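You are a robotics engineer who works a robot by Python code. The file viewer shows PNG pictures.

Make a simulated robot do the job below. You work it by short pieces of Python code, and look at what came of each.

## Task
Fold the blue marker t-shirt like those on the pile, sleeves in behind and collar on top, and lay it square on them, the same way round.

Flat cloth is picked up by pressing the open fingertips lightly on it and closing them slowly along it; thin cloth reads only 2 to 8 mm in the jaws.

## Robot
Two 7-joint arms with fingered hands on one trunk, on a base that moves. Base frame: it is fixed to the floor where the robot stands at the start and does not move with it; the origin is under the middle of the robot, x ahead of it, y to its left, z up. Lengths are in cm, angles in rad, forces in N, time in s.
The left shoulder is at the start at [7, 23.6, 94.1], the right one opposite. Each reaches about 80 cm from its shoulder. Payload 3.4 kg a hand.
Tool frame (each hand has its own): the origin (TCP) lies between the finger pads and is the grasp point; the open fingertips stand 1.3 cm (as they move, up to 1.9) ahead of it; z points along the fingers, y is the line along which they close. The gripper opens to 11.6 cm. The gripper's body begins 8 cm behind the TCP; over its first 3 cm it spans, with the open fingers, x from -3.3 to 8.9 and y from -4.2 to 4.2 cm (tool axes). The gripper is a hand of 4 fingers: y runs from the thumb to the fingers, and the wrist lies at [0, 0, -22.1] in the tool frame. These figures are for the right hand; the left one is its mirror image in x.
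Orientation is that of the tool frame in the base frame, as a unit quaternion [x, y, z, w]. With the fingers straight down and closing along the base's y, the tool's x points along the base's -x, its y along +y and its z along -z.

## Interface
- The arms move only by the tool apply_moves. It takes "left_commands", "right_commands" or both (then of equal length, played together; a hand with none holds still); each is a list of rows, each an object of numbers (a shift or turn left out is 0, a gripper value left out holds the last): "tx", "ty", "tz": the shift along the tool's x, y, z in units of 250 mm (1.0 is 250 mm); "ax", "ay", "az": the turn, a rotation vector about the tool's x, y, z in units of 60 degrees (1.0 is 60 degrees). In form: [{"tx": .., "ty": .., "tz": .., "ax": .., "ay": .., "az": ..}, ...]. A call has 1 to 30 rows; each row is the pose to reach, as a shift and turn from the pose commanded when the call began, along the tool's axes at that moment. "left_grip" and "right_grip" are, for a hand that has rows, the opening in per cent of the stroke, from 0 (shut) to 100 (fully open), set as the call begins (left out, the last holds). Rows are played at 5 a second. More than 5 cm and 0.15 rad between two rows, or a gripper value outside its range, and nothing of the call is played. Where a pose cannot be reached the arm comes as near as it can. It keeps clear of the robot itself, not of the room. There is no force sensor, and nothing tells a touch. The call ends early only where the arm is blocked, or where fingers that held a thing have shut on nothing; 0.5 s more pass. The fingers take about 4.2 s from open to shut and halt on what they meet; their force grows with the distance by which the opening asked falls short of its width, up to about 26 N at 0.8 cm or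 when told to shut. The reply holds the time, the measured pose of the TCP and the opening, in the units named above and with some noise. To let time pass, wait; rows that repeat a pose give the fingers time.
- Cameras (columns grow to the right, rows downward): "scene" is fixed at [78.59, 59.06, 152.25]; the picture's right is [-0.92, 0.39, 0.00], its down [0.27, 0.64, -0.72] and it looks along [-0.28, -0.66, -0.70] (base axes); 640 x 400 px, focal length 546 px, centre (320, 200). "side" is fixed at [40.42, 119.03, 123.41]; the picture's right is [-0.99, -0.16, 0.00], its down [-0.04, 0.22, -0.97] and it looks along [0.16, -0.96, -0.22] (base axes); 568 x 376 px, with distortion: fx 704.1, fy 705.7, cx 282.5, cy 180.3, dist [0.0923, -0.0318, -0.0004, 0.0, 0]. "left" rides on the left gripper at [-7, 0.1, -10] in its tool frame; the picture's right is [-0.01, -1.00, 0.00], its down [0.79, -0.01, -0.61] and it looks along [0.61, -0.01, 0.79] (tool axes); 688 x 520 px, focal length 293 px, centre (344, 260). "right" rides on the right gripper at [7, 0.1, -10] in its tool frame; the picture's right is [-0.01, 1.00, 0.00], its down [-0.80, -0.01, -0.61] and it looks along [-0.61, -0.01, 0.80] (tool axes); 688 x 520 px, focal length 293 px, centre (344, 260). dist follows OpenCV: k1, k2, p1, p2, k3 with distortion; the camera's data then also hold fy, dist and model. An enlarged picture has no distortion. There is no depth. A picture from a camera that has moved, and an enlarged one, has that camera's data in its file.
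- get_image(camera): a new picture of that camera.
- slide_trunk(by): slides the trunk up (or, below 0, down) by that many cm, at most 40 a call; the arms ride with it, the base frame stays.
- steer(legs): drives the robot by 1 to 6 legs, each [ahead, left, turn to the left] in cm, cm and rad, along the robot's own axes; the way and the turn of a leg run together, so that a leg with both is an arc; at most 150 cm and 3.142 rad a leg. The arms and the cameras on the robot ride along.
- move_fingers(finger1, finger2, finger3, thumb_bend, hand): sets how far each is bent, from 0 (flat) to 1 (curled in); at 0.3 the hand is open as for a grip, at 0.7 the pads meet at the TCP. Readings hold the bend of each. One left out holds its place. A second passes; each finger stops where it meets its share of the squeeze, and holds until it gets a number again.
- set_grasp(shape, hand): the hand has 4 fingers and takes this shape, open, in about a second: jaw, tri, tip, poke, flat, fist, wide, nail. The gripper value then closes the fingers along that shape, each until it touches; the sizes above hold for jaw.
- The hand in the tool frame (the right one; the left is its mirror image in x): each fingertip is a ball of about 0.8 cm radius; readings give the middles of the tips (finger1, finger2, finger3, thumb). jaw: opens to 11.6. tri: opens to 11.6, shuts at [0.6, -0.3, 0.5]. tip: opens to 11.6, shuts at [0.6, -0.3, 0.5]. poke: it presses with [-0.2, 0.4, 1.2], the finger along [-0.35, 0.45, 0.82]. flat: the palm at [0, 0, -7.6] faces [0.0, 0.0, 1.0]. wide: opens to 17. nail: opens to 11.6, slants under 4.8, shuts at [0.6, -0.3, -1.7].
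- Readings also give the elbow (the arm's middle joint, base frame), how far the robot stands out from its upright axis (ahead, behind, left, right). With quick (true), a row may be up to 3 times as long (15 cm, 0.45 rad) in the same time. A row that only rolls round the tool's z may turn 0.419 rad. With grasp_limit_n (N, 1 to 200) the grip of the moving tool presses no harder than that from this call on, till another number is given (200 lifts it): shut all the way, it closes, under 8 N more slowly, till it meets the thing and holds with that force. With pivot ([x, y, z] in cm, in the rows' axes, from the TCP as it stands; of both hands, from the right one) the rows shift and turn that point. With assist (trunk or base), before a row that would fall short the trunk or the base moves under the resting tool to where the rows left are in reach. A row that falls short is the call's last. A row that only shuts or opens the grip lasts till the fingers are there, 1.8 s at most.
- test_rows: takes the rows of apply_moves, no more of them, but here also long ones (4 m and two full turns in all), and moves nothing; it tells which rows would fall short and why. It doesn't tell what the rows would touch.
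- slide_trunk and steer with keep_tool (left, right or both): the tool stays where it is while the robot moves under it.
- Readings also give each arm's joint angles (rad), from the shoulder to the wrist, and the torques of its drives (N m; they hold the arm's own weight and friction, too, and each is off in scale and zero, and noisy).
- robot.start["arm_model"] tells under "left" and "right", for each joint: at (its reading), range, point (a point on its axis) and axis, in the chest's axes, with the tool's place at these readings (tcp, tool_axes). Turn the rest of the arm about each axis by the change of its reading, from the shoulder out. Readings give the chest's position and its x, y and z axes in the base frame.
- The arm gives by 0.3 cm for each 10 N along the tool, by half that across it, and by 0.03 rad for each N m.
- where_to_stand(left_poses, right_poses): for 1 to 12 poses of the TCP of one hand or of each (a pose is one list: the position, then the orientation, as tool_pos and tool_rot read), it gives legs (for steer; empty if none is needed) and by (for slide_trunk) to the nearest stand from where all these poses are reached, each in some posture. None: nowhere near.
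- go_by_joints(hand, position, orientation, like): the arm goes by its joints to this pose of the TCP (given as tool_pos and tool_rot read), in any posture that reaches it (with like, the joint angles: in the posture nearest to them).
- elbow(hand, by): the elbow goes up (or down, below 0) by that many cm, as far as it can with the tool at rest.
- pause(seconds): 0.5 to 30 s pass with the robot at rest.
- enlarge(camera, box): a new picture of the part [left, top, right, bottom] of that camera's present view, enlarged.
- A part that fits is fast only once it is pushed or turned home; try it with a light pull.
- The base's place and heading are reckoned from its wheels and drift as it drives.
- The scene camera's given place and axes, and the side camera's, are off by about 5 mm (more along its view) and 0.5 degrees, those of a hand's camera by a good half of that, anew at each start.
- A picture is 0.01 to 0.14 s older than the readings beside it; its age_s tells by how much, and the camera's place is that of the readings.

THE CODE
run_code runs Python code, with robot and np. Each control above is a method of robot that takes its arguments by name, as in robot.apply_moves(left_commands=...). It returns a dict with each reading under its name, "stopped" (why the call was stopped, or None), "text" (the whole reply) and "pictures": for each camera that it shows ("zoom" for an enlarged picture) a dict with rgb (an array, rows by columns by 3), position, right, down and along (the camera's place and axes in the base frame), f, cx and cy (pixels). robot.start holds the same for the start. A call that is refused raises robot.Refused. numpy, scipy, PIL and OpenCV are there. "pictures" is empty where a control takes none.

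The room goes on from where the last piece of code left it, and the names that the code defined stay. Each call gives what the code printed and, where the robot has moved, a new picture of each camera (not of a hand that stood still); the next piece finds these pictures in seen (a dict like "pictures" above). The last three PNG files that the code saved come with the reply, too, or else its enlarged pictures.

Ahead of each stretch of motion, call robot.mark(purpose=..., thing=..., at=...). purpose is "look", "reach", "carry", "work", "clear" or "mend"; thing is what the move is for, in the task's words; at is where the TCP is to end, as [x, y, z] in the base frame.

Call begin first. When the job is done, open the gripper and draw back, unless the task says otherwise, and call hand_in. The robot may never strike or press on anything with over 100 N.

Request:
begin()

```text
The code runs in /workdir/runs/start0.
time_s: 0.0
left_tool_pos: [36.47, 19.06, 109.83]
left_tool_rot: [0.0, 1.0, -0.001, -0.001]
left_opening: 11.6
left_shape: jaw
left_bend: [0.3, 0.3, 0.3, 0.3]
left_fingertips: [[-1.95, 6.58, 0.51], [1.91, 6.62, 0.49], [1.94, -6.57, 0.48], [-1.95, -6.67, 0.48]]
left_joint angles: [2.829, 0.559, -2.098, 1.384, -0.611, 2.011, -0.812]
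left_joint torques: [9.08, -1.59, 3.71, -4.29, -0.02, 0.14, -0.01]
left_elbow: [15.9, 36.0, 117.0]
right_tool_pos: [40.45, -7.43, 110.83]
right_tool_rot: [-0.003, 1.0, 0.001, 0.001]
right_opening: 11.6
right_shape: jaw
right_bend: [0.3, 0.3, 0.3, 0.3]
right_fingertips: [[1.98, 6.65, 0.49], [-1.91, 6.63, 0.45], [-1.94, -6.57, 0.55], [1.87, -6.6, 0.5]]
right_joint angles: [2.669, 0.159, -2.03, 0.981, 2.594, -2.007, -0.778]
right_joint torques: [9.55, 1.94, 3.09, -5.53, 0.02, 0.02, -0.01]
right_elbow: [20.6, -25.4, 117.9]
trunk travel left (down, up): [-44.8, 49.2]
robot x, y, heading: [-0.03, -0.07, -0.002]
stands out: [46.0, 26.0, 44.0, 33.0]
chest position: [0.2, 0.05, 94.11]
chest axes: [[1.0, 0.0, -0.0021], [0.0, 1.0, -0.0005], [0.0021, 0.0005, 1.0]]
at 0 s; pictures: scene, right, left, side
```

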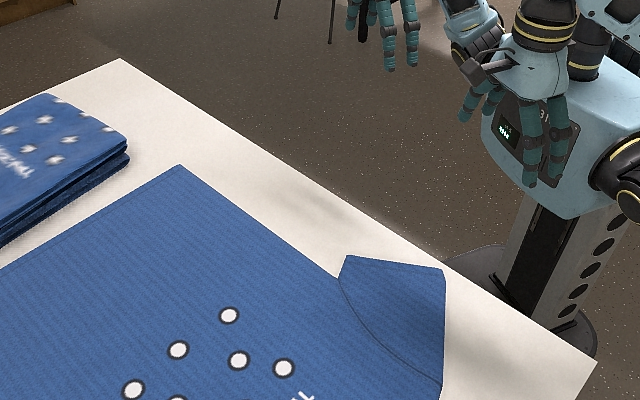

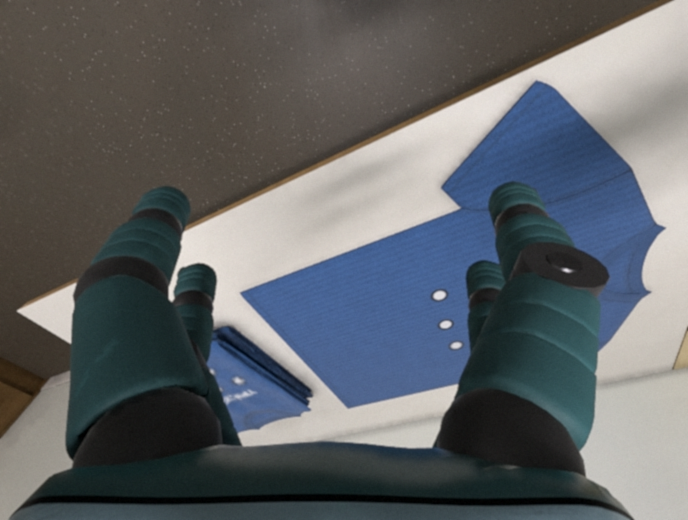

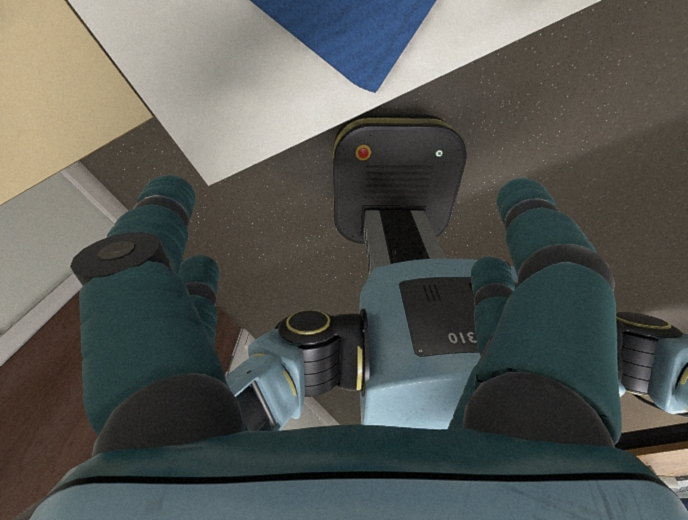

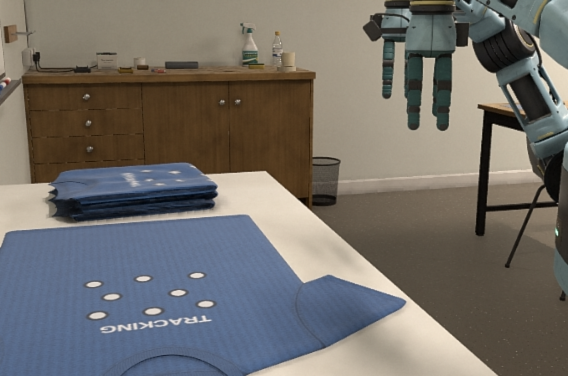

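```python
import json
s=robot.start
print(s.keys())
for k,v in s['pictures'].items():
    print(k,{a:(b if a!='rgb' else b.shape) for a,b in v.items()})
print(s['arm_model'])
print(s['text'])
r=robot.enlarge(camera='side',box=[30,140,240,240])
r2=robot.enlarge(camera='scene',box=[0,70,180,260])
r3=robot.enlarge(camera='right',box=[180,300,340,450])
```

```text
dict_keys(['stopped', 'text', 'time_s', 'left_tool_pos', 'left_tool_rot', 'left_opening', 'left_shape', 'left_bend', 'left_fingertips', 'left_joint angles', 'left_joint torques', 'left_elbow', 'right_tool_pos', 'right_tool_rot', 'right_opening', 'right_shape', 'right_bend', 'right_fingertips', 'right_joint angles', 'right_joint torques', 'right_elbow', 'trunk travel left (down, up)', 'robot x, y, heading', 'stands out', 'chest position', 'chest axes', 'pictures', 'arm_model'])
scene {'position': array([ 78.59,  59.06, 152.25]), 'right': array([-0.9198,  0.3924,  0.    ]), 'down': array([ 0.2742,  0.6426, -0.7155]), 'along': array([-0.2807, -0.6581, -0.6987]), 'f': 546.4, 'cx': 320.0, 'cy': 200.0, 'age_s': 0.034, 'rgb': (400, 640, 3)}
right {'position': array([ 33.36,  -7.39, 120.78]), 'right': array([0.0028, 1.    , 0.0012]), 'down': array([ 0.7935, -0.003 ,  0.6085]), 'along': array([ 6.085e-01, -7.000e-04, -7.935e-01]), 'f': 293.3, 'cx': 344.0, 'cy': 260.0, 'age_s': 0.028, 'rgb': (520, 688, 3)}
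left {'position': array([ 43.52,  19.2 , 119.75]), 'right': array([ 9.4e-03, -1.0e+00,  6.0e-04]), 'down': array([-0.7943, -0.007 ,  0.6075]), 'along': array([-0.6074, -0.0063, -0.7943]), 'f': 293.3, 'cx': 344.0, 'cy': 260.0, 'age_s': 0.032, 'rgb': (520, 688, 3)}
side {'position': array([ 40.42, 119.03, 123.41]), 'right': array([-0.9868, -0.1618,  0.    ]), 'down': array([-0.0361,  0.2202, -0.9748]), 'along': array([ 0.1577, -0.9619, -0.2232]), 'f': 704.1, 'cx': 282.5, 'cy': 180.3, 'fy': 705.7, 'dist': array([ 0.0923, -0.0318, -0.0004,  0.    ,  0.    ]), 'model': 'radial', 'age_s': 0.029, 'rgb': (376, 568, 3)}
{'left': {'at': [2.82953, 0.55851, -2.09771, 1.38422, -0.61104, 2.01079, -0.81228], 'range': [[-1.15192, 2.96706], [-0.40143, 2.56563], [-2.56563, 2.56563], [0.03491, 2.51327], [-2.86234, 2.86234], [-2.00713, 2.00713], [-3.00197, 3.00197]], 'point': [[6.8, 16.87, 0.03], [6.8, 23.56, 0.04], [8.92, 27.9, 6.66], [15.65, 35.94, 22.94], [22.42, 31.78, 29.22], [35.96, 18.94, 38.04], [35.97, 18.94, 32.54]], 'axis': [[0.0, -1.0, -0.0005], [-0.9523, -0.0002, 0.305], [-0.2587, -0.5295, -0.8079], [0.7419, 0.4267, -0.5172], [-0.6559, 0.6221, -0.4275], [0.6876, 0.7261, 0.0017], [-0.0024, -0.0001, 1.0]], 'slides': [False, False, False, False, False, False, False], 'tcp': [36.01, 18.94, 15.9], 'tool_axes': [[-1.0, -0.0004, -0.0024], [-0.0004, 1.0, 0.0001], [0.0024, 0.0001, -1.0]]}, 'right': {'at': [2.66843, 0.15882, -2.02999, 0.98175, 2.59286, -2.00661, -0.77929], 'range': [[-1.15192, 2.96706], [-0.40143, 2.56563], [-2.56563, 2.56563], [0.03491, 2.51327], [-2.86234, 2.86234], [-2.00713, 2.00713], [-3.00197, 3.00197]], 'point': [[6.8, -16.97, 0.01], [6.8, -23.66, 0.01], [10.48, -24.96, 7.23], [20.37, -25.46, 23.86], [26.84, -20.96, 30.22], [39.86, -7.59, 39.04], [39.89, -7.58, 33.54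]], 'axis': [[0.0, -1.0, -0.0005], [0.8911, 0.0002, -0.4538], [0.4481, -0.1587, 0.8798], [-0.767, 0.4374, 0.4695], [0.6309, 0.6478, 0.427], [0.7156, -0.6985, 0.0025], [0.0055, 0.0021, -1.0]], 'slides': [False, False, False, False, False, False, False], 'tcp': [39.98, -7.54, 16.89], 'tool_axes': [[-1.0, -0.0059, -0.0055], [-0.0059, 1.0, 0.0021], [0.0055, 0.0021, -1.0]]}}
time_s: 0.0
left_tool_pos: [36.47, 19.06, 109.83]
left_tool_rot: [0.0, 1.0, -0.001, -0.001]
left_opening: 11.6
left_shape: jaw
left_bend: [0.3, 0.3, 0.3, 0.3]
left_fingertips: [[-1.95, 6.58, 0.51], [1.91, 6.62, 0.49], [1.94, -6.57, 0.48], [-1.95, -6.67, 0.48]]
left_joint angles: [2.829, 0.559, -2.098, 1.384, -0.611, 2.011, -0.812]
left_joint torques: [9.08, -1.59, 3.71, -4.29, -0.02, 0.14, -0.01]
left_elbow: [15.9, 36.0, 117.0]
right_tool_pos: [40.45, -7.43, 110.83]
right_tool_rot: [-0.003, 1.0, 0.001, 0.001]
right_opening: 11.6
right_shape: jaw
right_bend: [0.3, 0.3, 0.3, 0.3]
right_fingertips: [[1.98, 6.65, 0.49], [-1.91, 6.63, 0.45], [-1.94, -6.57, 0.55], [1.87, -6.6, 0.5]]
right_joint angles: [2.669, 0.159, -2.03, 0.981, 2.594, -2.007, -0.778]
right_joint torques: [9.55, 1.94, 3.09, -5.53, 0.02, 0.02, -0.01]
right_elbow: [20.6, -25.4, 117.9]
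trunk travel left (down, up): [-44.8, 49.2]
robot x, y, heading: [-0.03, -0.07, -0.002]
stands out: [46.0, 26.0, 44.0, 33.0]
chest position: [0.2, 0.05, 94.11]
chest axes: [[1.0, 0.0, -0.0021], [0.0, 1.0, -0.0005], [0.0021, 0.0005, 1.0]]
at 0 s; pictures: 002_zoom.png, 003_zoom.png, 004_zoom.png
```

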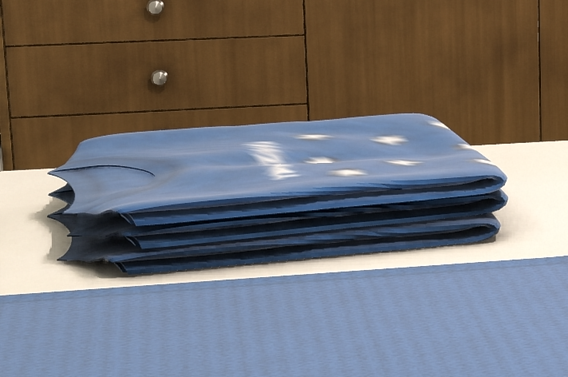

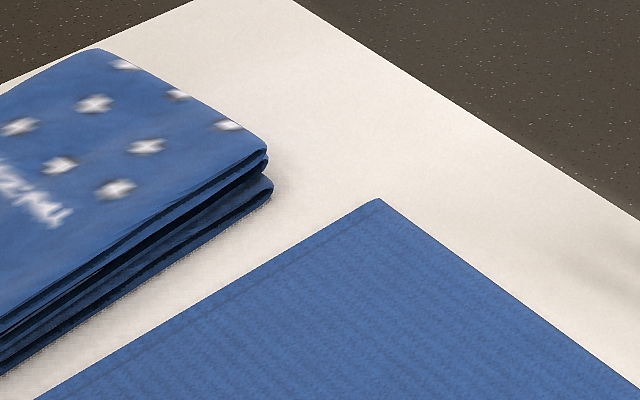

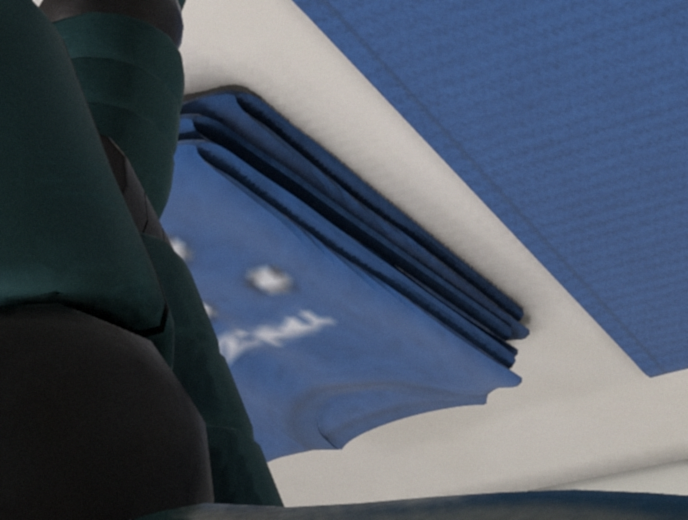

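```python
import cv2
from PIL import Image
from scipy.spatial.transform import Rotation as Rot
np.set_printoptions(precision=2,suppress=True)
P0=s['pictures']
def ray(c,u,v):
    fy=c.get('fy',c['f'])
    if 'dist' in c and c['dist'] is not None:
        K=np.array([[c['f'],0,c['cx']],[0,fy,c['cy']],[0,0,1]])
        x,y=cv2.undistortPoints(np.array([[[u,v]]],float),K,np.array(c['dist'],float))[0,0]
    else:
        x=(u-c['cx'])/c['f']; y=(v-c['cy'])/fy
    d=np.array(c['along'])+x*np.array(c['right'])+y*np.array(c['down'])
    return np.array(c['position'],float),d/np.linalg.norm(d)
def onz(c,u,v,z):
    o,d=ray(c,u,v); return o+d*(z-o[2])/d[2]
def tri(obs):
    A=np.zeros((3,3));b=np.zeros(3)
    rs=[ray(*o) for o in obs]
    for o,d in rs:
        M=np.eye(3)-np.outer(d,d);A+=M;b+=M@o
    p=np.linalg.solve(A,b)
    return p,[round(float(np.linalg.norm(np.cross(p-o,d))),2) for o,d in rs]
def proj(c,p):
    p=np.atleast_2d(np.array(p,float))-np.array(c['position'])
    z=p@np.array(c['along']);x=p@np.array(c['right'])/z;y=p@np.array(c['down'])/z
    if 'dist' in c and c['dist'] is not None:
        k1,k2,p1,p2,k3=c['dist'];r2=x*x+y*y;f=1+k1*r2+k2*r2*r2+k3*r2**3
        x,y=x*f+2*p1*x*y+p2*(r2+2*x*x),y*f+p1*(r2+2*y*y)+2*p2*x*y
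    return np.stack([c['cx']+c['f']*x,c['cy']+c.get('fy',c['f'])*y,z],-1)
sc,sd,rc,lc=P0['scene'],P0['side'],P0['right'],P0['left']
print('hem near',tri([(sc,181,164),(sd,248,215),(rc,242,293)]))
print('slv a',tri([(sc,346,255),(sd,329,275),(rc,443,187)]))
print('slv b',tri([(sc,444,269),(sd,406,301),(rc,538,81),(lc,375,92)]))
print('tab far',tri([(sc,120,58),(sd,265,171),(rc,17,309)]))
print('tab near',tri([(sc,597,363),(lc,209,185)]))
print('hem far',tri([(sd,6,232),(rc,348,407)]))
print('dot',tri([(sc,229,315),(sd,197,275),(rc,439,295)]))
for k,c in P0.items():
    Image.fromarray(c['rgb']).resize((c['rgb'].shape[1]*2,c['rgb'].shape[0]*2),Image.LANCZOS).save(f'st_{k}.png') if k!='left' else None
```

```text
hem near (array([ 71.65, -26.72,  81.61]), [0.62, 0.33, 0.58])
slv a (array([50.93,  6.47, 81.25]), [0.46, 0.06, 0.42])
slv b (array([37.99, 15.34, 81.13]), [0.37, 0.2, 0.35, 0.46])
tab far (array([ 76.57, -72.77,  81.36]), [0.98, 0.33, 1.05])
tab near (array([26.55, 38.04, 80.65]), [0.15, 0.15])
hem far (array([116.52,  -6.47,  81.11]), [0.63, 0.63])
dot (array([72.64, 10.23, 81.2 ]), [0.34, 0.25, 0.49])
at 0 s; pictures: st_scene.png, st_right.png, st_side.png
```

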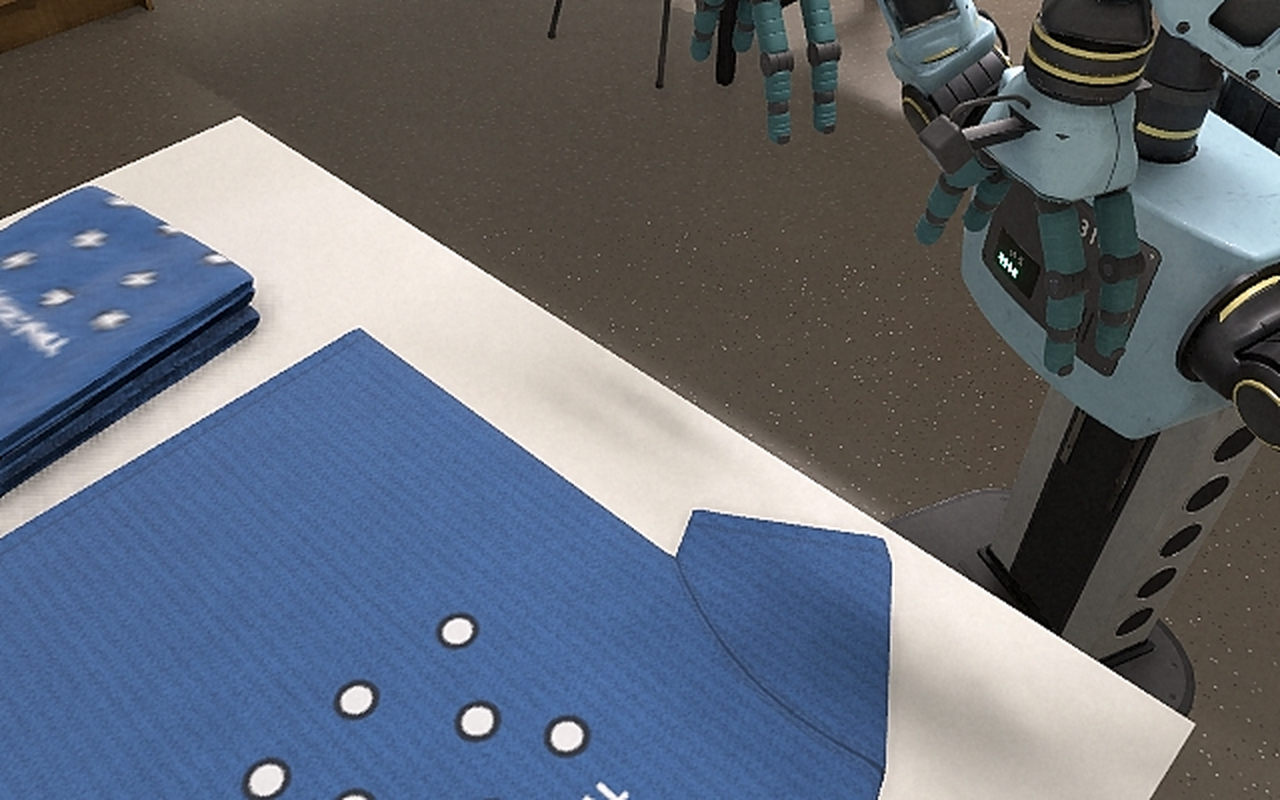

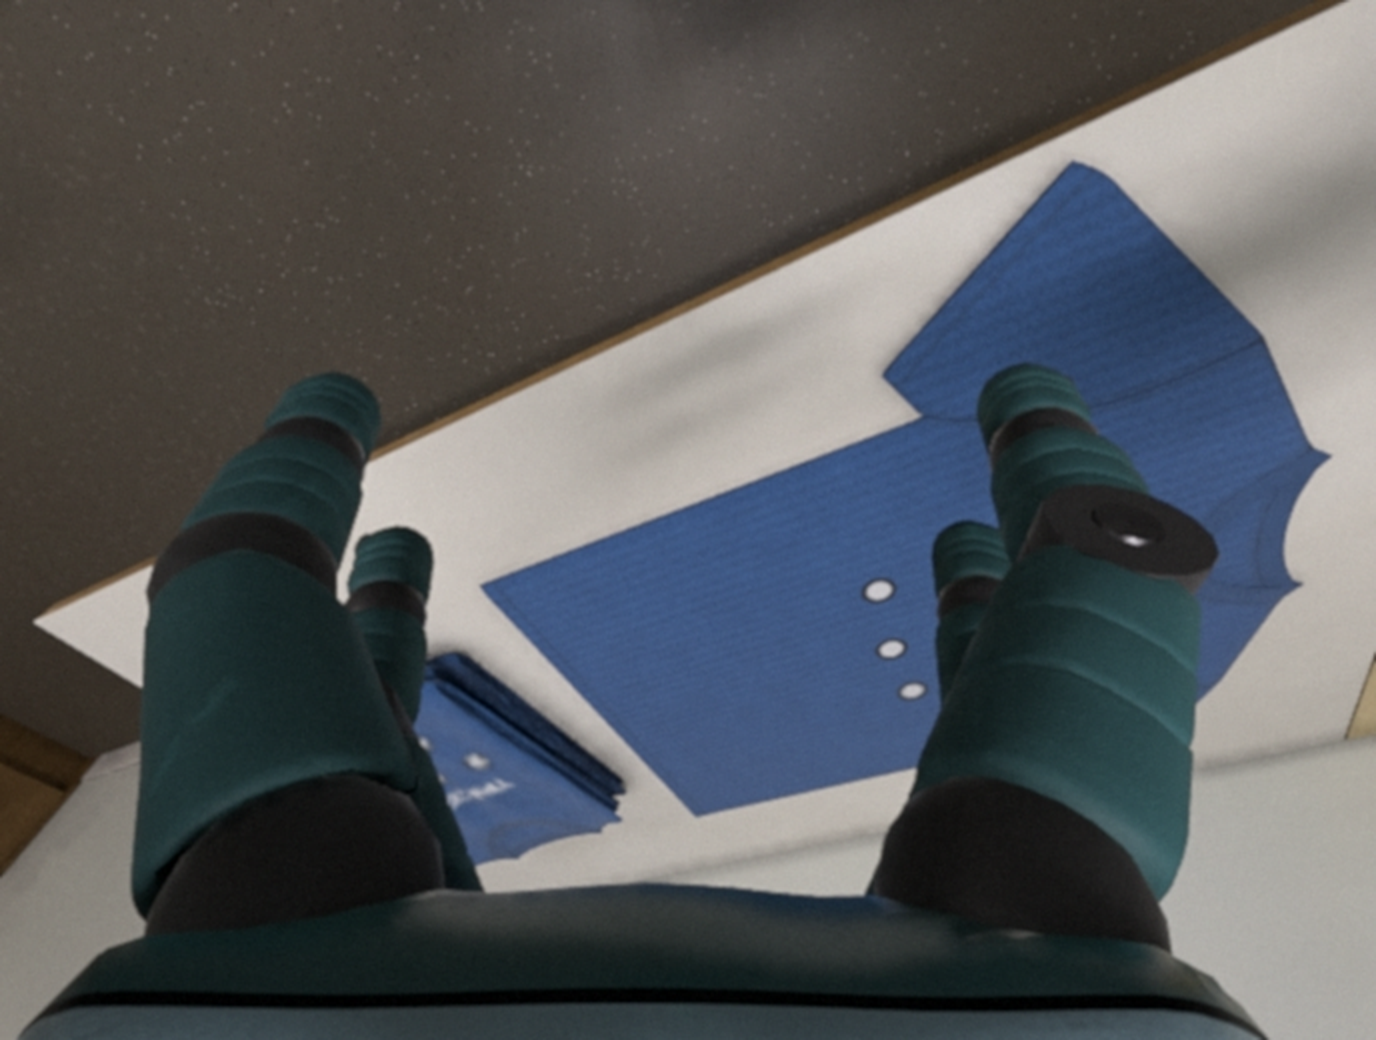

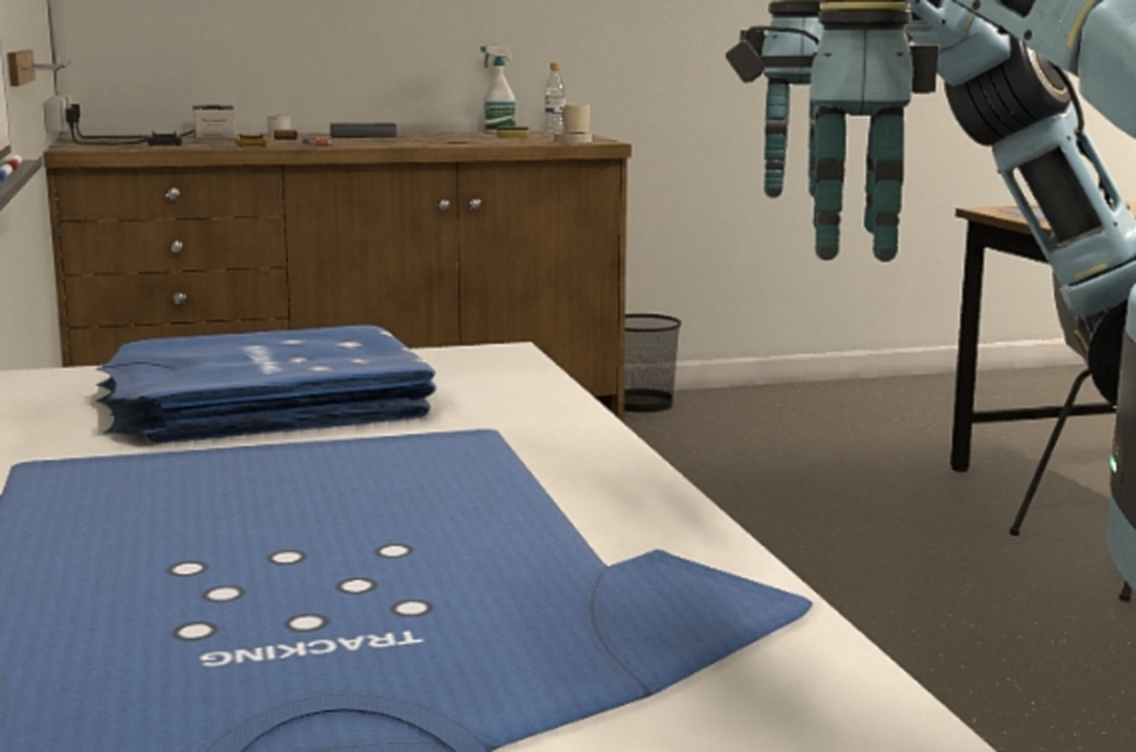

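```python
th=np.arctan2(50.02,110.81)
EX=np.array([np.cos(th),np.sin(th),0]);EY=np.array([-np.sin(th),np.cos(th),0]);EZ=np.array([0,0,1.])
RT=np.stack([EX,EY,EZ],1)
def T2B(p): return RT@np.array(p,float)
def B2T(p): return RT.T@np.array(p,float)
print(np.degrees(th))
def ortho(c,z,xr=(30,135),yr=(-110,45),k=7,grid=True):
    xs=np.arange(xr[1],xr[0],-1/k);ys=np.arange(yr[1],yr[0],-1/k)
    X,Y=np.meshgrid(xs,ys,indexing='ij')
    P=X.reshape(-1,1)*EX+Y.reshape(-1,1)*EY+z*EZ
    uv=proj(c,P);bad=uv[:,2]<1
    uv[bad,:2]=-100
    im=cv2.remap(c['rgb'],uv[:,0].reshape(X.shape).astype('f4'),uv[:,1].reshape(X.shape).astype('f4'),cv2.INTER_CUBIC)
    im=np.ascontiguousarray(im)
    if grid:
        ov=im.copy()
        for x in range(int(np.ceil(xr[0]/10))*10,int(xr[1])+1,10):
            r=int(round((xr[1]-x)*k));cv2.line(ov,(0,r),(im.shape[1],r),(255,255,0),1);cv2.putText(im,str(x),(2,r-2),0,0.45,(255,0,0),1);cv2.putText(ov,str(x),(2,r-2),0,0.45,(255,0,0),1)
        for y in range(int(np.ceil(yr[0]/10))*10,int(yr[1])+1,10):
            r=int(round((yr[1]-y)*k));cv2.line(ov,(r,0),(r,im.shape[0]),(255,255,0),1);cv2.putText(im,str(y),(r+2,12),0,0.45,(255,0,0),1);cv2.putText(ov,str(y),(r+2,12),0,0.45,(255,0,0),1)
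        im=cv2.addWeighted(im,0.65,ov,0.35,0)
    return im
def save(im,n): Image.fromarray(im).save(n)
save(ortho(sc,81),'o_scene.png');save(ortho(sd,81),'o_side.png');save(ortho(rc,81),'o_right.png')
```

```text
24.294573674557775
at 0 s; pictures: o_scene.png, o_side.png, o_right.png
```

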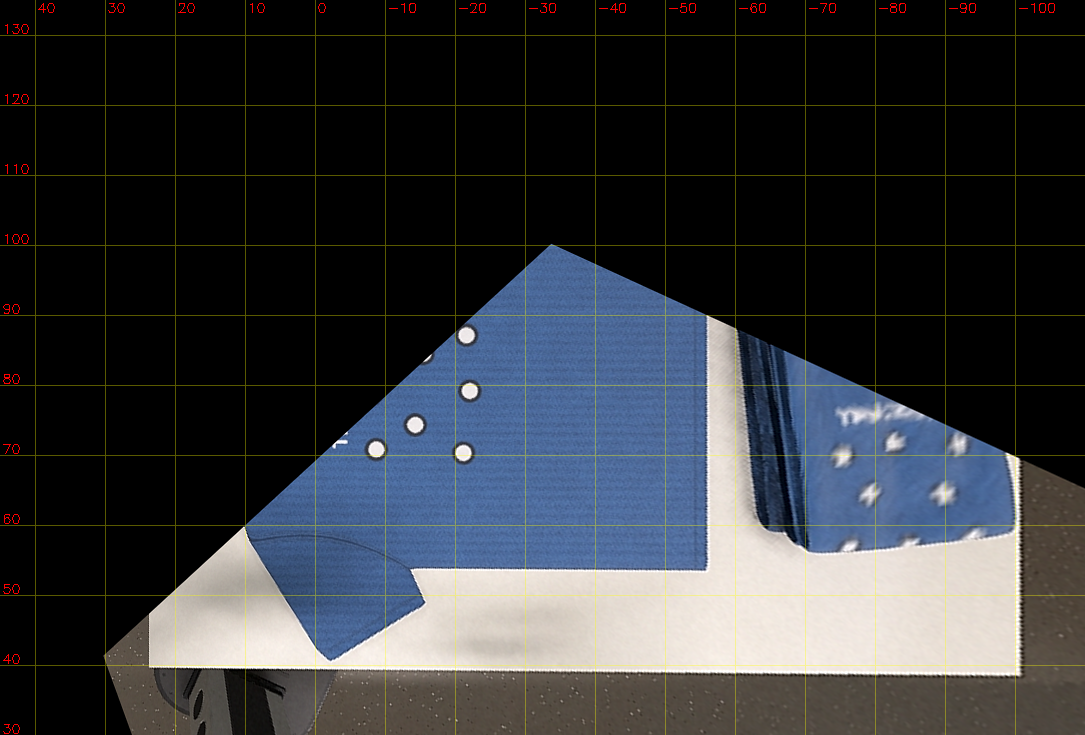

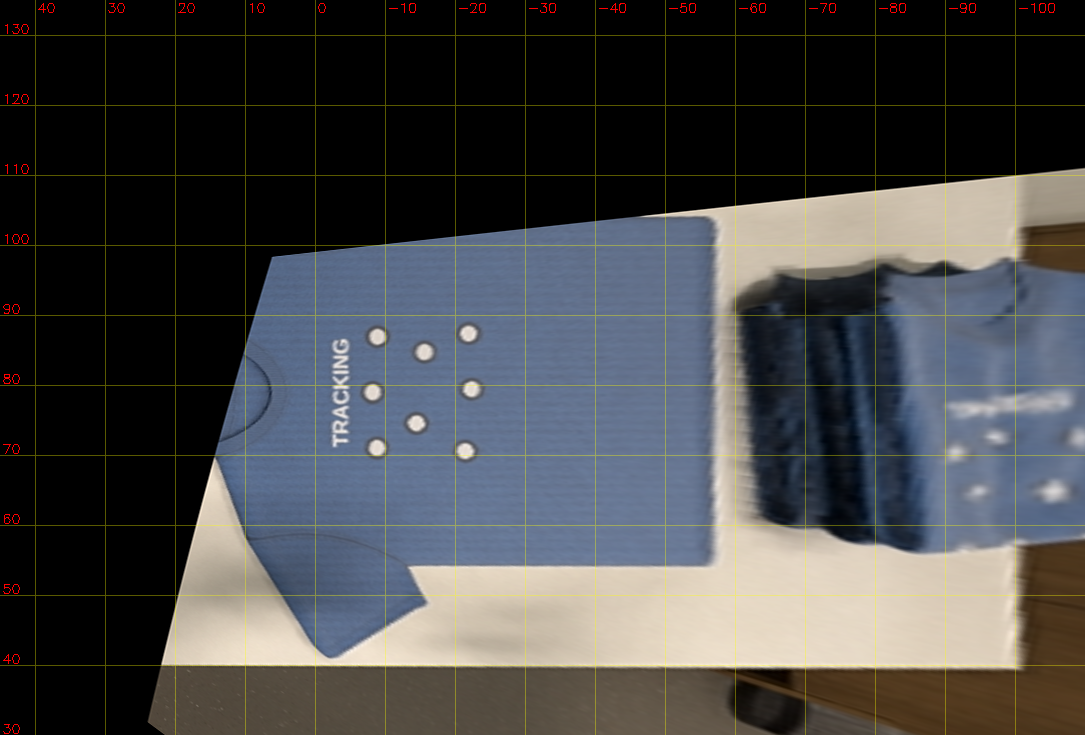

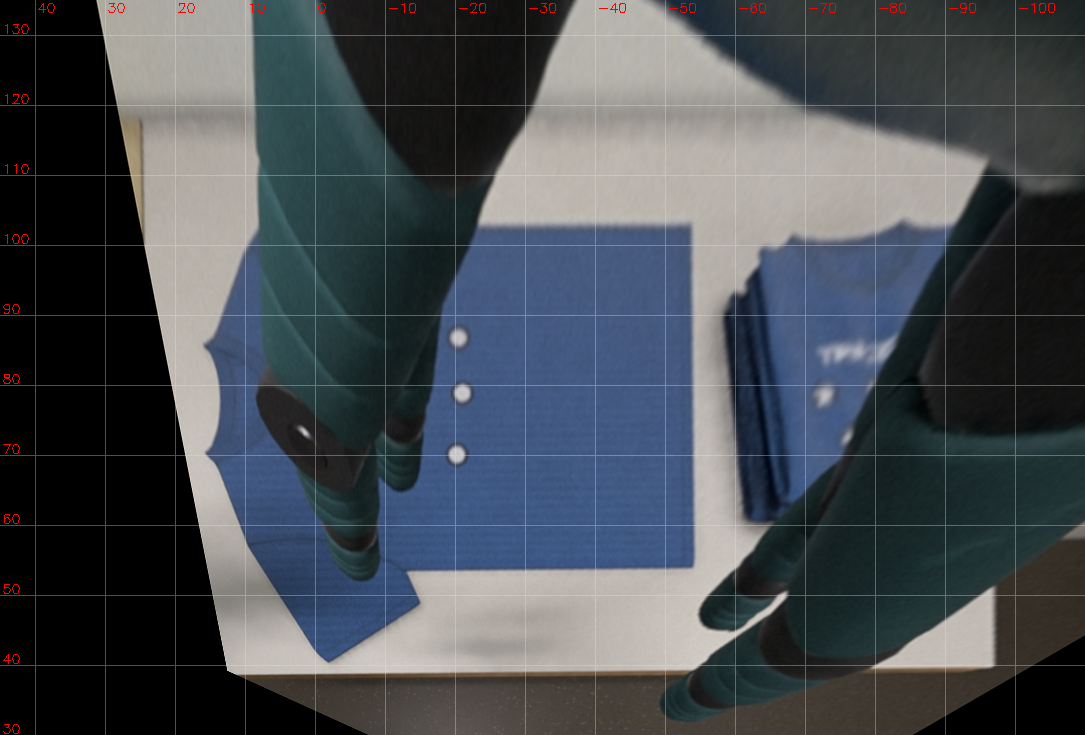

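```python
z1=robot.enlarge(camera='side',box=[90,310,280,376])['pictures']['zoom']
z2=robot.enlarge(camera='side',box=[130,150,230,230])['pictures']['zoom']
z3=robot.enlarge(camera='side',box=[35,155,135,230])['pictures']['zoom']
print({a:b for a,b in z3.items() if a!='rgb'})
```

```text
{'position': array([ 40.42, 119.03, 123.41]), 'right': array([-0.99, -0.16,  0.  ]), 'down': array([-0.04,  0.22, -0.97]), 'along': array([ 0.16, -0.96, -0.22]), 'f': 3559.0, 'cx': 1273.8, 'cy': 126.8, 'age_s': 0.029}
at 0 s; pictures: 005_zoom.png, 006_zoom.png, 007_zoom.png
```

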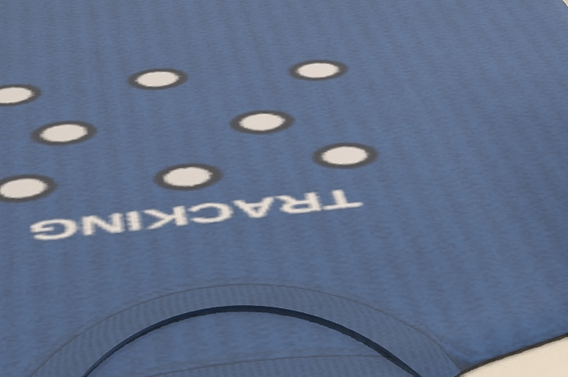

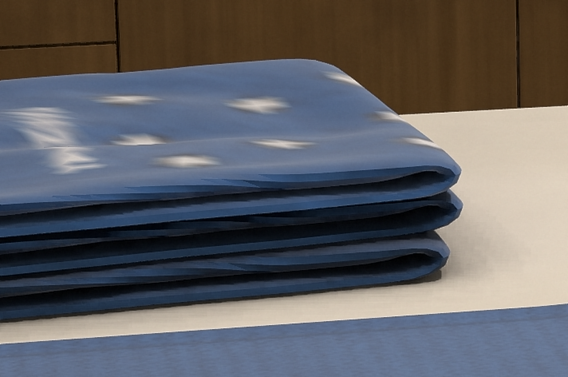

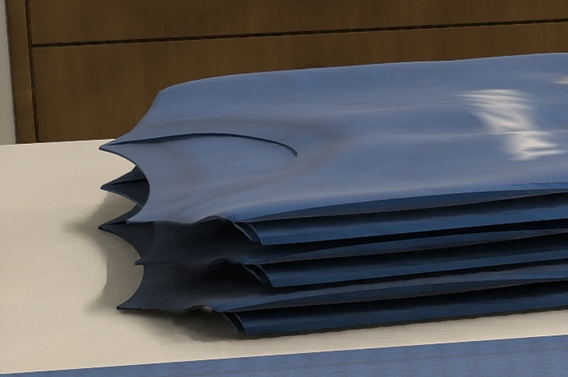

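```python
z4=robot.enlarge(camera='right',box=[570,190,688,330])['pictures']['zoom']
z5=robot.enlarge(camera='scene',box=[400,200,640,400])['pictures']['zoom']
z6=robot.enlarge(camera='scene',box=[0,80,140,250])['pictures']['zoom']
```

```text
at 0 s; pictures: 008_zoom.png, 009_zoom.png, 010_zoom.png
```

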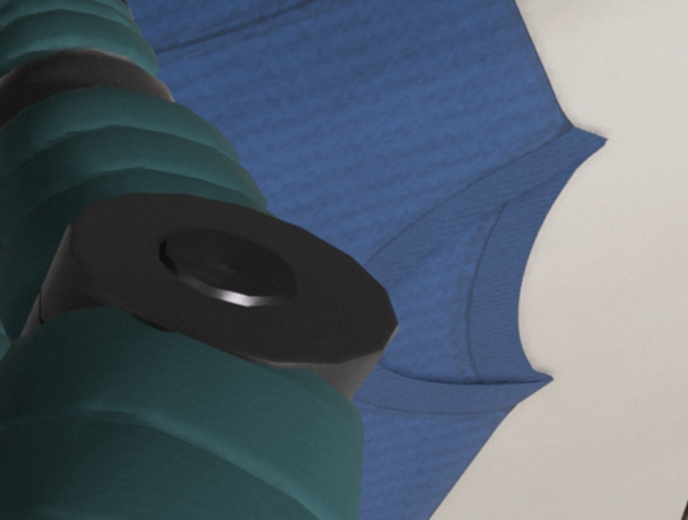

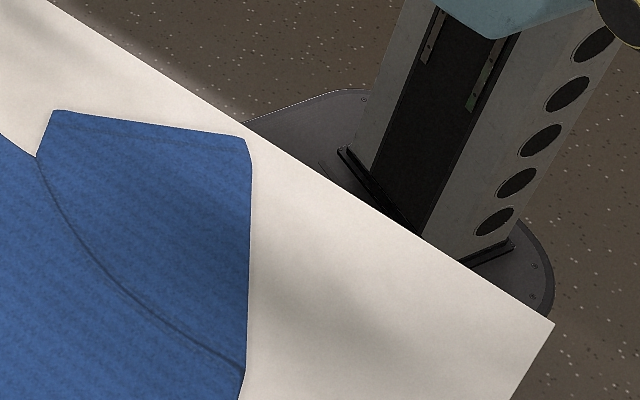

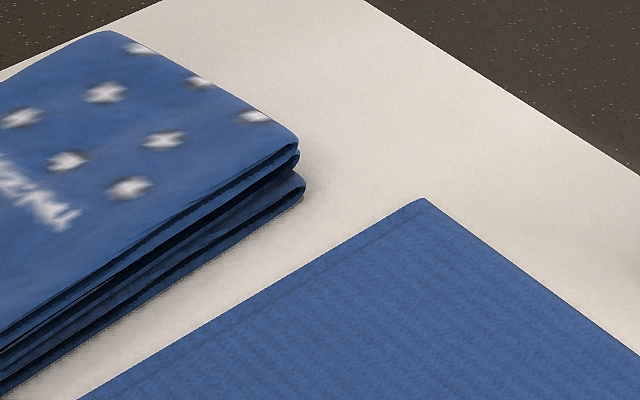

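```python
def blobs(c,thr=170,amin=15,amax=600):
    im=c['rgb'].astype(float);m=(im.min(2)>thr).astype('u1')
    n,l,st,ce=cv2.connectedComponentsWithStats(m)
    return [(round(ce[i][0],1),round(ce[i][1],1),st[i,4]) for i in range(1,n) if amin<st[i,4]<amax]
print('sc',[b for b in blobs(sc,150) if b[0]<320 and b[1]>100])
print('sd',[b for b in blobs(sd,130,5) if b[0]<230 and b[1]>160 and b[1]<320])
print('rc',[b for b in blobs(rc,130,5) if b[1]>280 and b[1]<420])
def crops(c,pts,r=12,k=10):
    out=[]
    pad=cv2.copyMakeBorder(c['rgb'],r,r,r,r,cv2.BORDER_CONSTANT)
    for u,v in pts:
        u=int(u);v=int(v)
        t=cv2.resize(pad[v:v+2*r+1,u:u+2*r+1],None,fx=k,fy=k,interpolation=cv2.INTER_CUBIC)
        cv2.drawMarker(t,(r*k+k//2,r*k+k//2),(255,0,0),cv2.MARKER_CROSS,14,1)
        cv2.putText(t,f'{u},{v}',(3,14),0,0.5,(255,255,0),1)
        out.append(t)
    return np.hstack(out)
a=crops(sc,[(180,164),(346,255),(338,278),(120,58),(597,362)])
b=crops(sd,[(248,215),(329,275),(303,283),(265,171),(6,232)])
c_=crops(rc,[(241,293),(442,187),(461,207),(17,310),(348,407)])
d=crops(lc,[(209,185),(375,92),(0,0),(0,0),(0,0)])
save(np.vstack([a,b,c_,d]),'crops.png')
```

```text
sc [(np.float64(44.2), np.float64(119.3), np.int32(63)), (np.float64(8.4), np.float64(129.5), np.int32(51)), (np.float64(69.1), np.float64(139.1), np.int32(54)), (np.float64(28.0), np.float64(148.4), np.int32(57)), (np.float64(4.6), np.float64(155.9), np.int32(91)), (np.float64(54.8), np.float64(159.2), np.int32(63)), (np.float64(19.7), np.float64(167.6), np.int32(158)), (np.float64(228.2), np.float64(315.1), np.int32(149)), (np.float64(177.7), np.float64(349.5), np.int32(175)), (np.float64(238.3), np.float64(360.2), np.int32(182)), (np.float64(283.0), np.float64(367.7), np.int32(185)), (np.float64(133.0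), np.float64(389.6), np.int32(207)), (np.float64(305.1), np.float64(396.0), np.int32(60)), (np.float64(177.0), np.float64(398.6), np.int32(18))]
sd [(np.float64(192.3), np.float64(166.0), np.int32(11)), (np.float64(145.5), np.float64(170.5), np.int32(18)), (np.float64(174.1), np.float64(171.8), np.int32(24)), (np.float64(130.9), np.float64(179.1), np.int32(132)), (np.float64(148.8), np.float64(179.6), np.int32(16)), (np.float64(179.0), np.float64(180.0), np.int32(19)), (np.float64(159.3), np.float64(183.9), np.int32(25)), (np.float64(196.6), np.float64(275.0), np.int32(57)), (np.float64(142.8), np.float64(278.1), np.int32(58)), (np.float64(93.3), np.float64(284.0), np.int32(60)), (np.float64(177.8), np.float64(292.5), np.int32(68)), (np.float64(111.3), np.float64(296.5), np.int32(75)), (np.float64(205.1), np.float64(303.6), np.int32(76)), (np.float64(152.7), np.float64(311.0), np.int32(85)), (np.float64(97.3), np.float64(315.1), np.int32(87))]
rc [(np.float64(439.0), np.float64(294.9), np.int32(88)), (np.float64(445.1), np.float64(324.0), np.int32(65)), (np.float64(455.7), np.float64(345.0), np.int32(55)), (np.float64(211.9), np.float64(371.1), np.int32(8)), (np.float64(237.9), np.float64(380.3), np.int32(36)), (np.float64(243.8), np.float64(394.3), np.int32(74)), (np.float64(226.8), np.float64(399.1), np.int32(27))]
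at 0 s; pictures: crops.png
```

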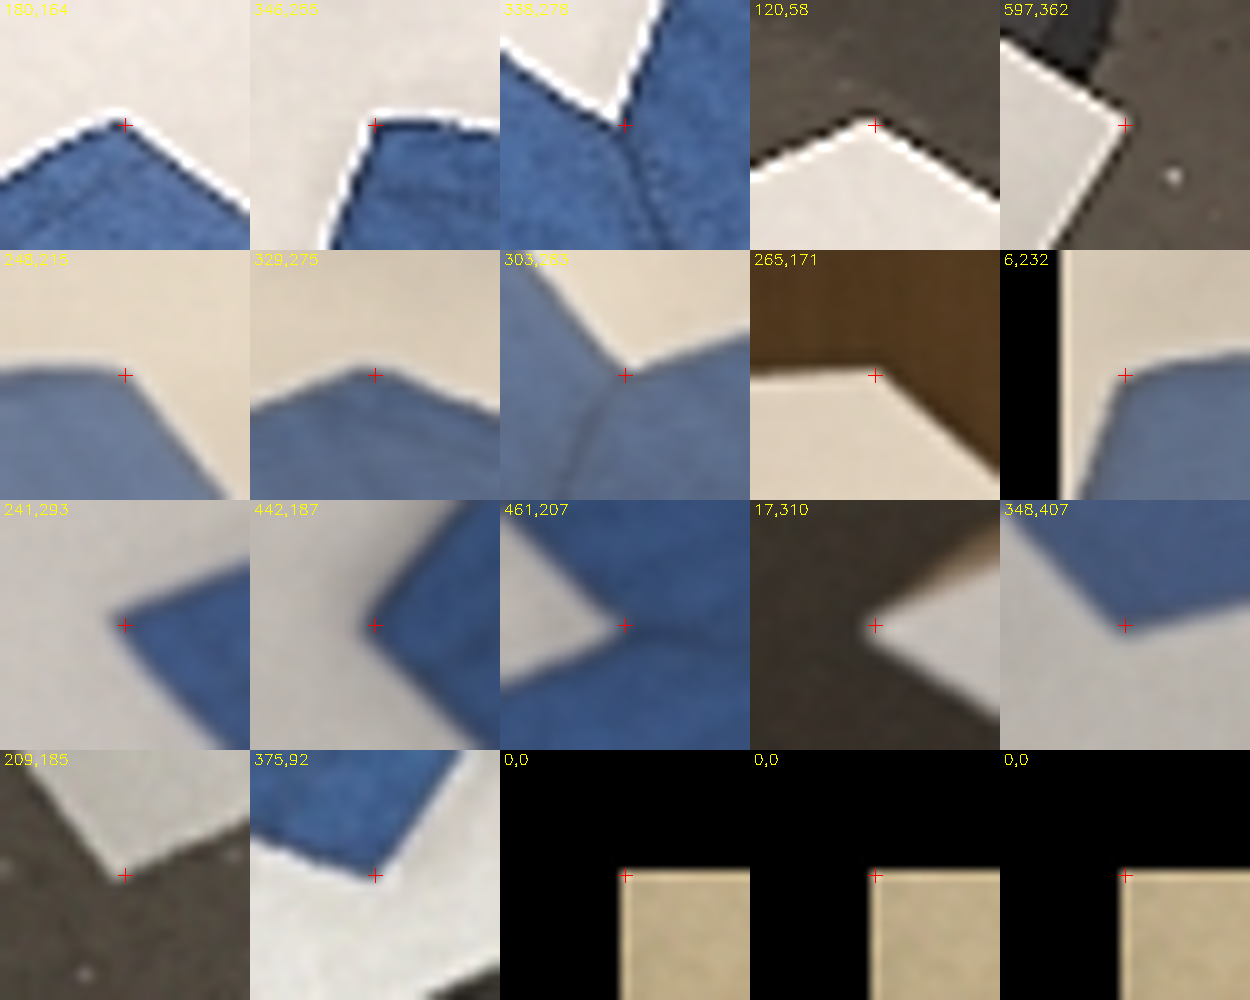

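```python
from scipy.optimize import least_squares
def adj(c,x):
    R=Rot.from_rotvec(x[:3]).as_matrix()
    A=np.stack([c['right'],c['down'],c['along']],1)
    U,_,Vt=np.linalg.svd(A);A=U@Vt
    d=dict(c);A2=A@R
    d['right'],d['down'],d['along']=A2[:,0],A2[:,1],A2[:,2]
    d['position']=np.array(c['position'])+A@x[3:6]
    d['cx']=c['cx']-0.5;d['cy']=c['cy']-0.5
    return d
obs={
'hemN':('c',{'scene':(179.3,163.2),'side':(248.3,214.3),'right':(239.6,292.2)}),
'slvA':('c',{'scene':(345.7,254.3),'side':(328.5,274.2),'right':(440.6,187.2)}),
'pit':('c',{'scene':(337.5,278.3),'side':(303.3,283.2),'right':(461.5,207.3)}),
'tabF':('t',{'scene':(119.5,57.2),'side':(265.2,170.2),'right':(15.2,310.2)}),
'tabN':('t',{'scene':(597.6,361.6),'left':(208.4,185.8)}),
'hemF':('c',{'side':(5.3,231.5),'right':(347.7,408.4)}),
'slvB':('c',{'scene':(442.5,268.6),'right':(536.5,80.3),'left':(375.2,92.8)}),
'd1':('d',{'scene':(228.2,315.1),'side':(196.6,275.0),'right':(439.0,294.9)}),
'd2':('d',{'scene':(177.7,349.5),'side':(142.8,278.1),'right':(445.1,324.0)}),
'd3':('d',{'scene':(133.0,389.6),'side':(93.3,284.0),'right':(455.7,345.0)}),
'd4':('d',{'scene':(238.3,360.2),'side':(177.8,292.5)}),
'd5':('d',{'scene':(283.0,367.7),'side':(205.1,303.6)}),
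'p1':('f',{'scene':(54.8,159.2),'side':(159.3,183.9),'right':(237.9,380.3)}),
'p2':('f',{'scene':(69.1,139.1),'side':(179.0,180.0)}),
'p3':('f',{'scene':(44.2,119.3),'side':(174.1,171.8)}),
'p4':('f',{'scene':(8.4,129.5),'side':(145.5,170.5)}),
'p5':('f',{'scene':(28.0,148.4),'side':(148.8,179.6)}),
}
cn=['scene','side','right','left'];names=list(obs)
x0=np.concatenate([np.zeros(24),[81,81.3]]+[tri([(P0[k],*uv) for k,uv in obs[n][1].items()])[0] for n in names])
def res(x):
    cs={k:adj(P0[k],x[6*i:6*i+6]) for i,k in enumerate(cn)};r=[]
    for i,k in enumerate(cn):
        m=1 if i<2 else 0.55
        r+=list(x[6*i:6*i+3]/(0.007*m))+list(x[6*i+3:6*i+6]/(np.array([.4,.4,.7])*m))
    for j,n in enumerate(names):
        p=x[26+3*j:29+3*j];ty=obs[n][0]
        for k,uv in obs[n][1].items(): r+=list((proj(cs[k],p)[0,:2]-uv)/{'c':0.8,'t':0.5,'d':0.25,'f':0.8}[ty])
        if ty=='t': r.append((p[2]-x[24])/0.02)
        if ty=='d': r.append((p[2]-x[25])/0.05)
        if ty=='c': r.append((p[2]-x[25]+0.1)/0.2)
    r.append((x[25]-x[24]-0.4)/0.3)
    return np.array(r)
so=least_squares(res,x0);x=so.x
cov=np.linalg.inv(so.jac.T@so.jac)
print(so.cost,len(so.fun),x[24:26],np.sqrt(np.diag(cov))[24:26])
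CX={k:x[6*i:6*i+6] for i,k in enumerate(cn)}
for k in cn: print(k,np.degrees(CX[k][:3]),CX[k][3:])
PT={n:x[26+3*j:29+3*j] for j,n in enumerate(names)}
for n in names: print(n,PT[n],B2T(PT[n]))
def C(k,p=None): return adj((p or seen)[k],CX[k])
S0={k:C(k,P0) for k in cn}
zt=PT['p2'][2]
save(np.hstack([ortho(S0[k],zt,(45,110),(-105,-50),8) for k in ['scene','side','right']]),'pile.png')
```

```text
8.217441094219287 123 [80.1  80.49] [0.32 0.28]
scene [-0.47 -0.04 -0.44] [0.02 0.2  0.32]
side [-0.32 -0.06 -0.13] [-0.02  0.05 -0.11]
right [ 0.07 -0.16  0.08] [-0.03  0.11  0.14]
left [-0.09 -0.02  0.02] [0.01 0.12 0.13]
hemN [ 72.11 -27.33  80.4 ] [ 54.48 -54.58  80.4 ]
slvA [51.16  6.55 80.45] [ 49.33 -15.08  80.45]
pit [54.64 10.53 80.25] [ 54.13 -12.89  80.25]
tabF [ 77.09 -73.7   80.1 ] [ 39.95 -98.89  80.1 ]
tabN [26.03 38.3  80.1 ] [39.49 24.2  80.1 ]
hemF [117.34  -6.75  80.48] [104.17 -54.43  80.48]
slvB [37.9  15.37 80.36] [40.87 -1.58 80.36]
d1 [72.94 10.56 80.47] [ 70.83 -20.39  80.47]
d2 [81.33 13.42 80.49] [ 79.65 -21.23  80.49]
d3 [88.31 17.17 80.52] [ 87.55 -20.69  80.52]
d4 [73.71 18.44 80.49] [ 74.77 -13.52  80.49]
d5 [68.24 22.01 80.5 ] [71.25 -8.02 80.5 ]
p1 [ 93.62 -30.97  85.62] [ 72.58 -66.74  85.62]
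p2 [ 90.72 -36.64  85.29] [ 67.61 -70.72  85.29]
p3 [ 94.81 -45.49  85.14] [ 67.7  -80.47  85.14]
p4 [101.42 -43.74  85.65] [ 74.44 -81.59  85.65]
p5 [ 98.26 -37.07  84.99] [ 74.31 -74.21  84.99]
at 0 s; pictures: pile.png
```

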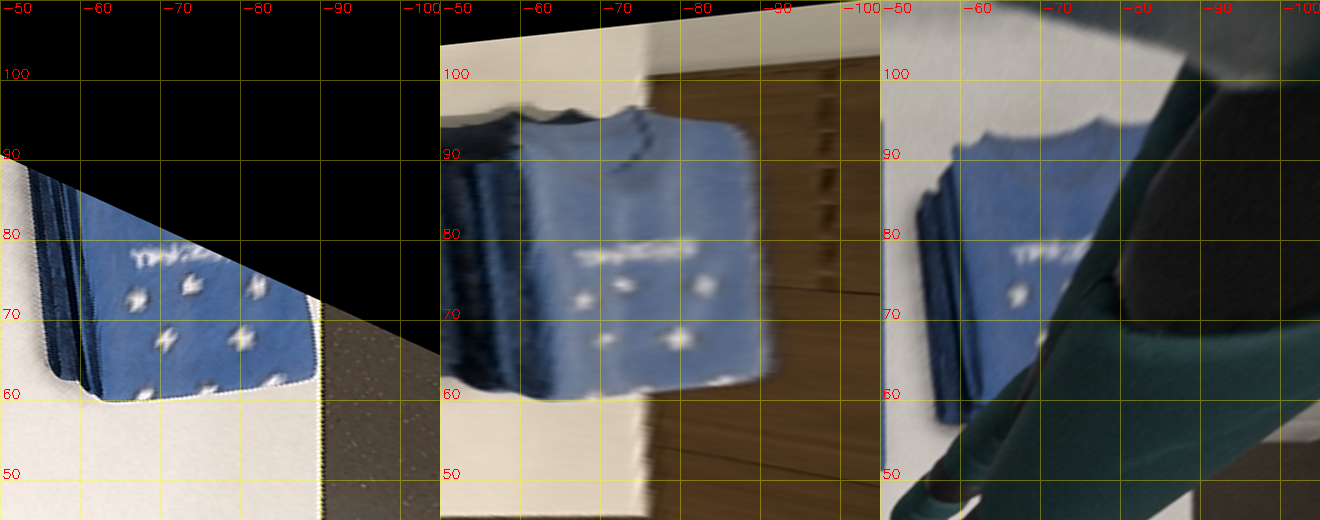

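```python
print('chest low L',tri([(S0['scene'],568,218),(S0['left'],363,283)]))
print('screen',tri([(S0['scene'],555,186),(S0['left'],401,279)]))
for z in (5,15,25):
    print(z,[onz(S0['left'],u,v,z) for u,v in [(400,118),(335,160),(465,160),(365,210),(418,208)]])
print('col foot',tri([(S0['scene'],560,293),(S0['left'],365,210)]),tri([(S0['scene'],492,275),(S0['left'],418,208)]))
save(np.hstack([ortho(S0[k],80.4,(35,122),(-62,26),7) for k in ['side','right']]),'flat.png')
def Rtool(yaw,lean=0.0):
    # in table frame: fingers down, yaw about Z from the start pose; lean>0: fingers point toward +X
    R0=np.diag([-1.,1,-1])
    return Rot.from_euler('y',-lean).as_matrix()@Rot.from_euler('z',yaw).as_matrix()@R0
def poseB(pT,R): return list(T2B(pT))+list(Rot.from_matrix(RT@R).as_quat())
for yl,yr in [(np.pi/2,np.pi/2),(-np.pi/2,-np.pi/2)]:
    L=[poseB(p,Rtool(yl)) for p in [(65.5,8,82),(72,8,106),(46,8,82),(74,8,82),(49,8,105)]]
    R_=[poseB(p,Rtool(yr)) for p in [(65.5,-51,82),(72,-51,106),(46,-51,82),(74,-51,82),(49,-51,105)]]
    r=robot.where_to_stand(left_poses=L,right_poses=R_);print(r['text'])
zz=robot.enlarge(camera='left',box=[280,90,540,440])
```

```text
chest low L (array([11.99, 15.62, 83.3 ]), [1.13, 1.13])
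screen (array([12.11,  9.77, 84.65]), [0.38, 0.38])
5 [array([19.67, -1.43,  5.  ]), array([ 4.35, 22.09,  5.  ]), array([  4.79, -28.77,   5.  ]), array([-17.37,   9.19,   5.  ]), array([-16.2 , -13.79,   5.  ])]
15 [array([21.73,  0.37, 15.  ]), array([ 7.75, 21.84, 15.  ]), array([  8.15, -24.59,  15.  ]), array([-12.08,  10.06,  15.  ]), array([-11.01, -10.92,  15.  ])]
25 [array([23.8 ,  2.17, 25.  ]), array([11.14, 21.59, 25.  ]), array([ 11.51, -20.41,  25.  ]), array([-6.79, 10.93, 25.  ]), array([-5.82, -8.04, 25.  ])]
col foot (array([ 7.2 , 14.93, 56.19]), [2.61, 2.61]) (array([-0.5 , -5.74, 33.93]), [0.69, 0.69])
legs: [[45.0, -22.5, 0.0]]
by: 30.0
legs: [[45.0, -22.5, 0.0]]
by: 30.0
at 0 s; pictures: scene, side, flat.png
```

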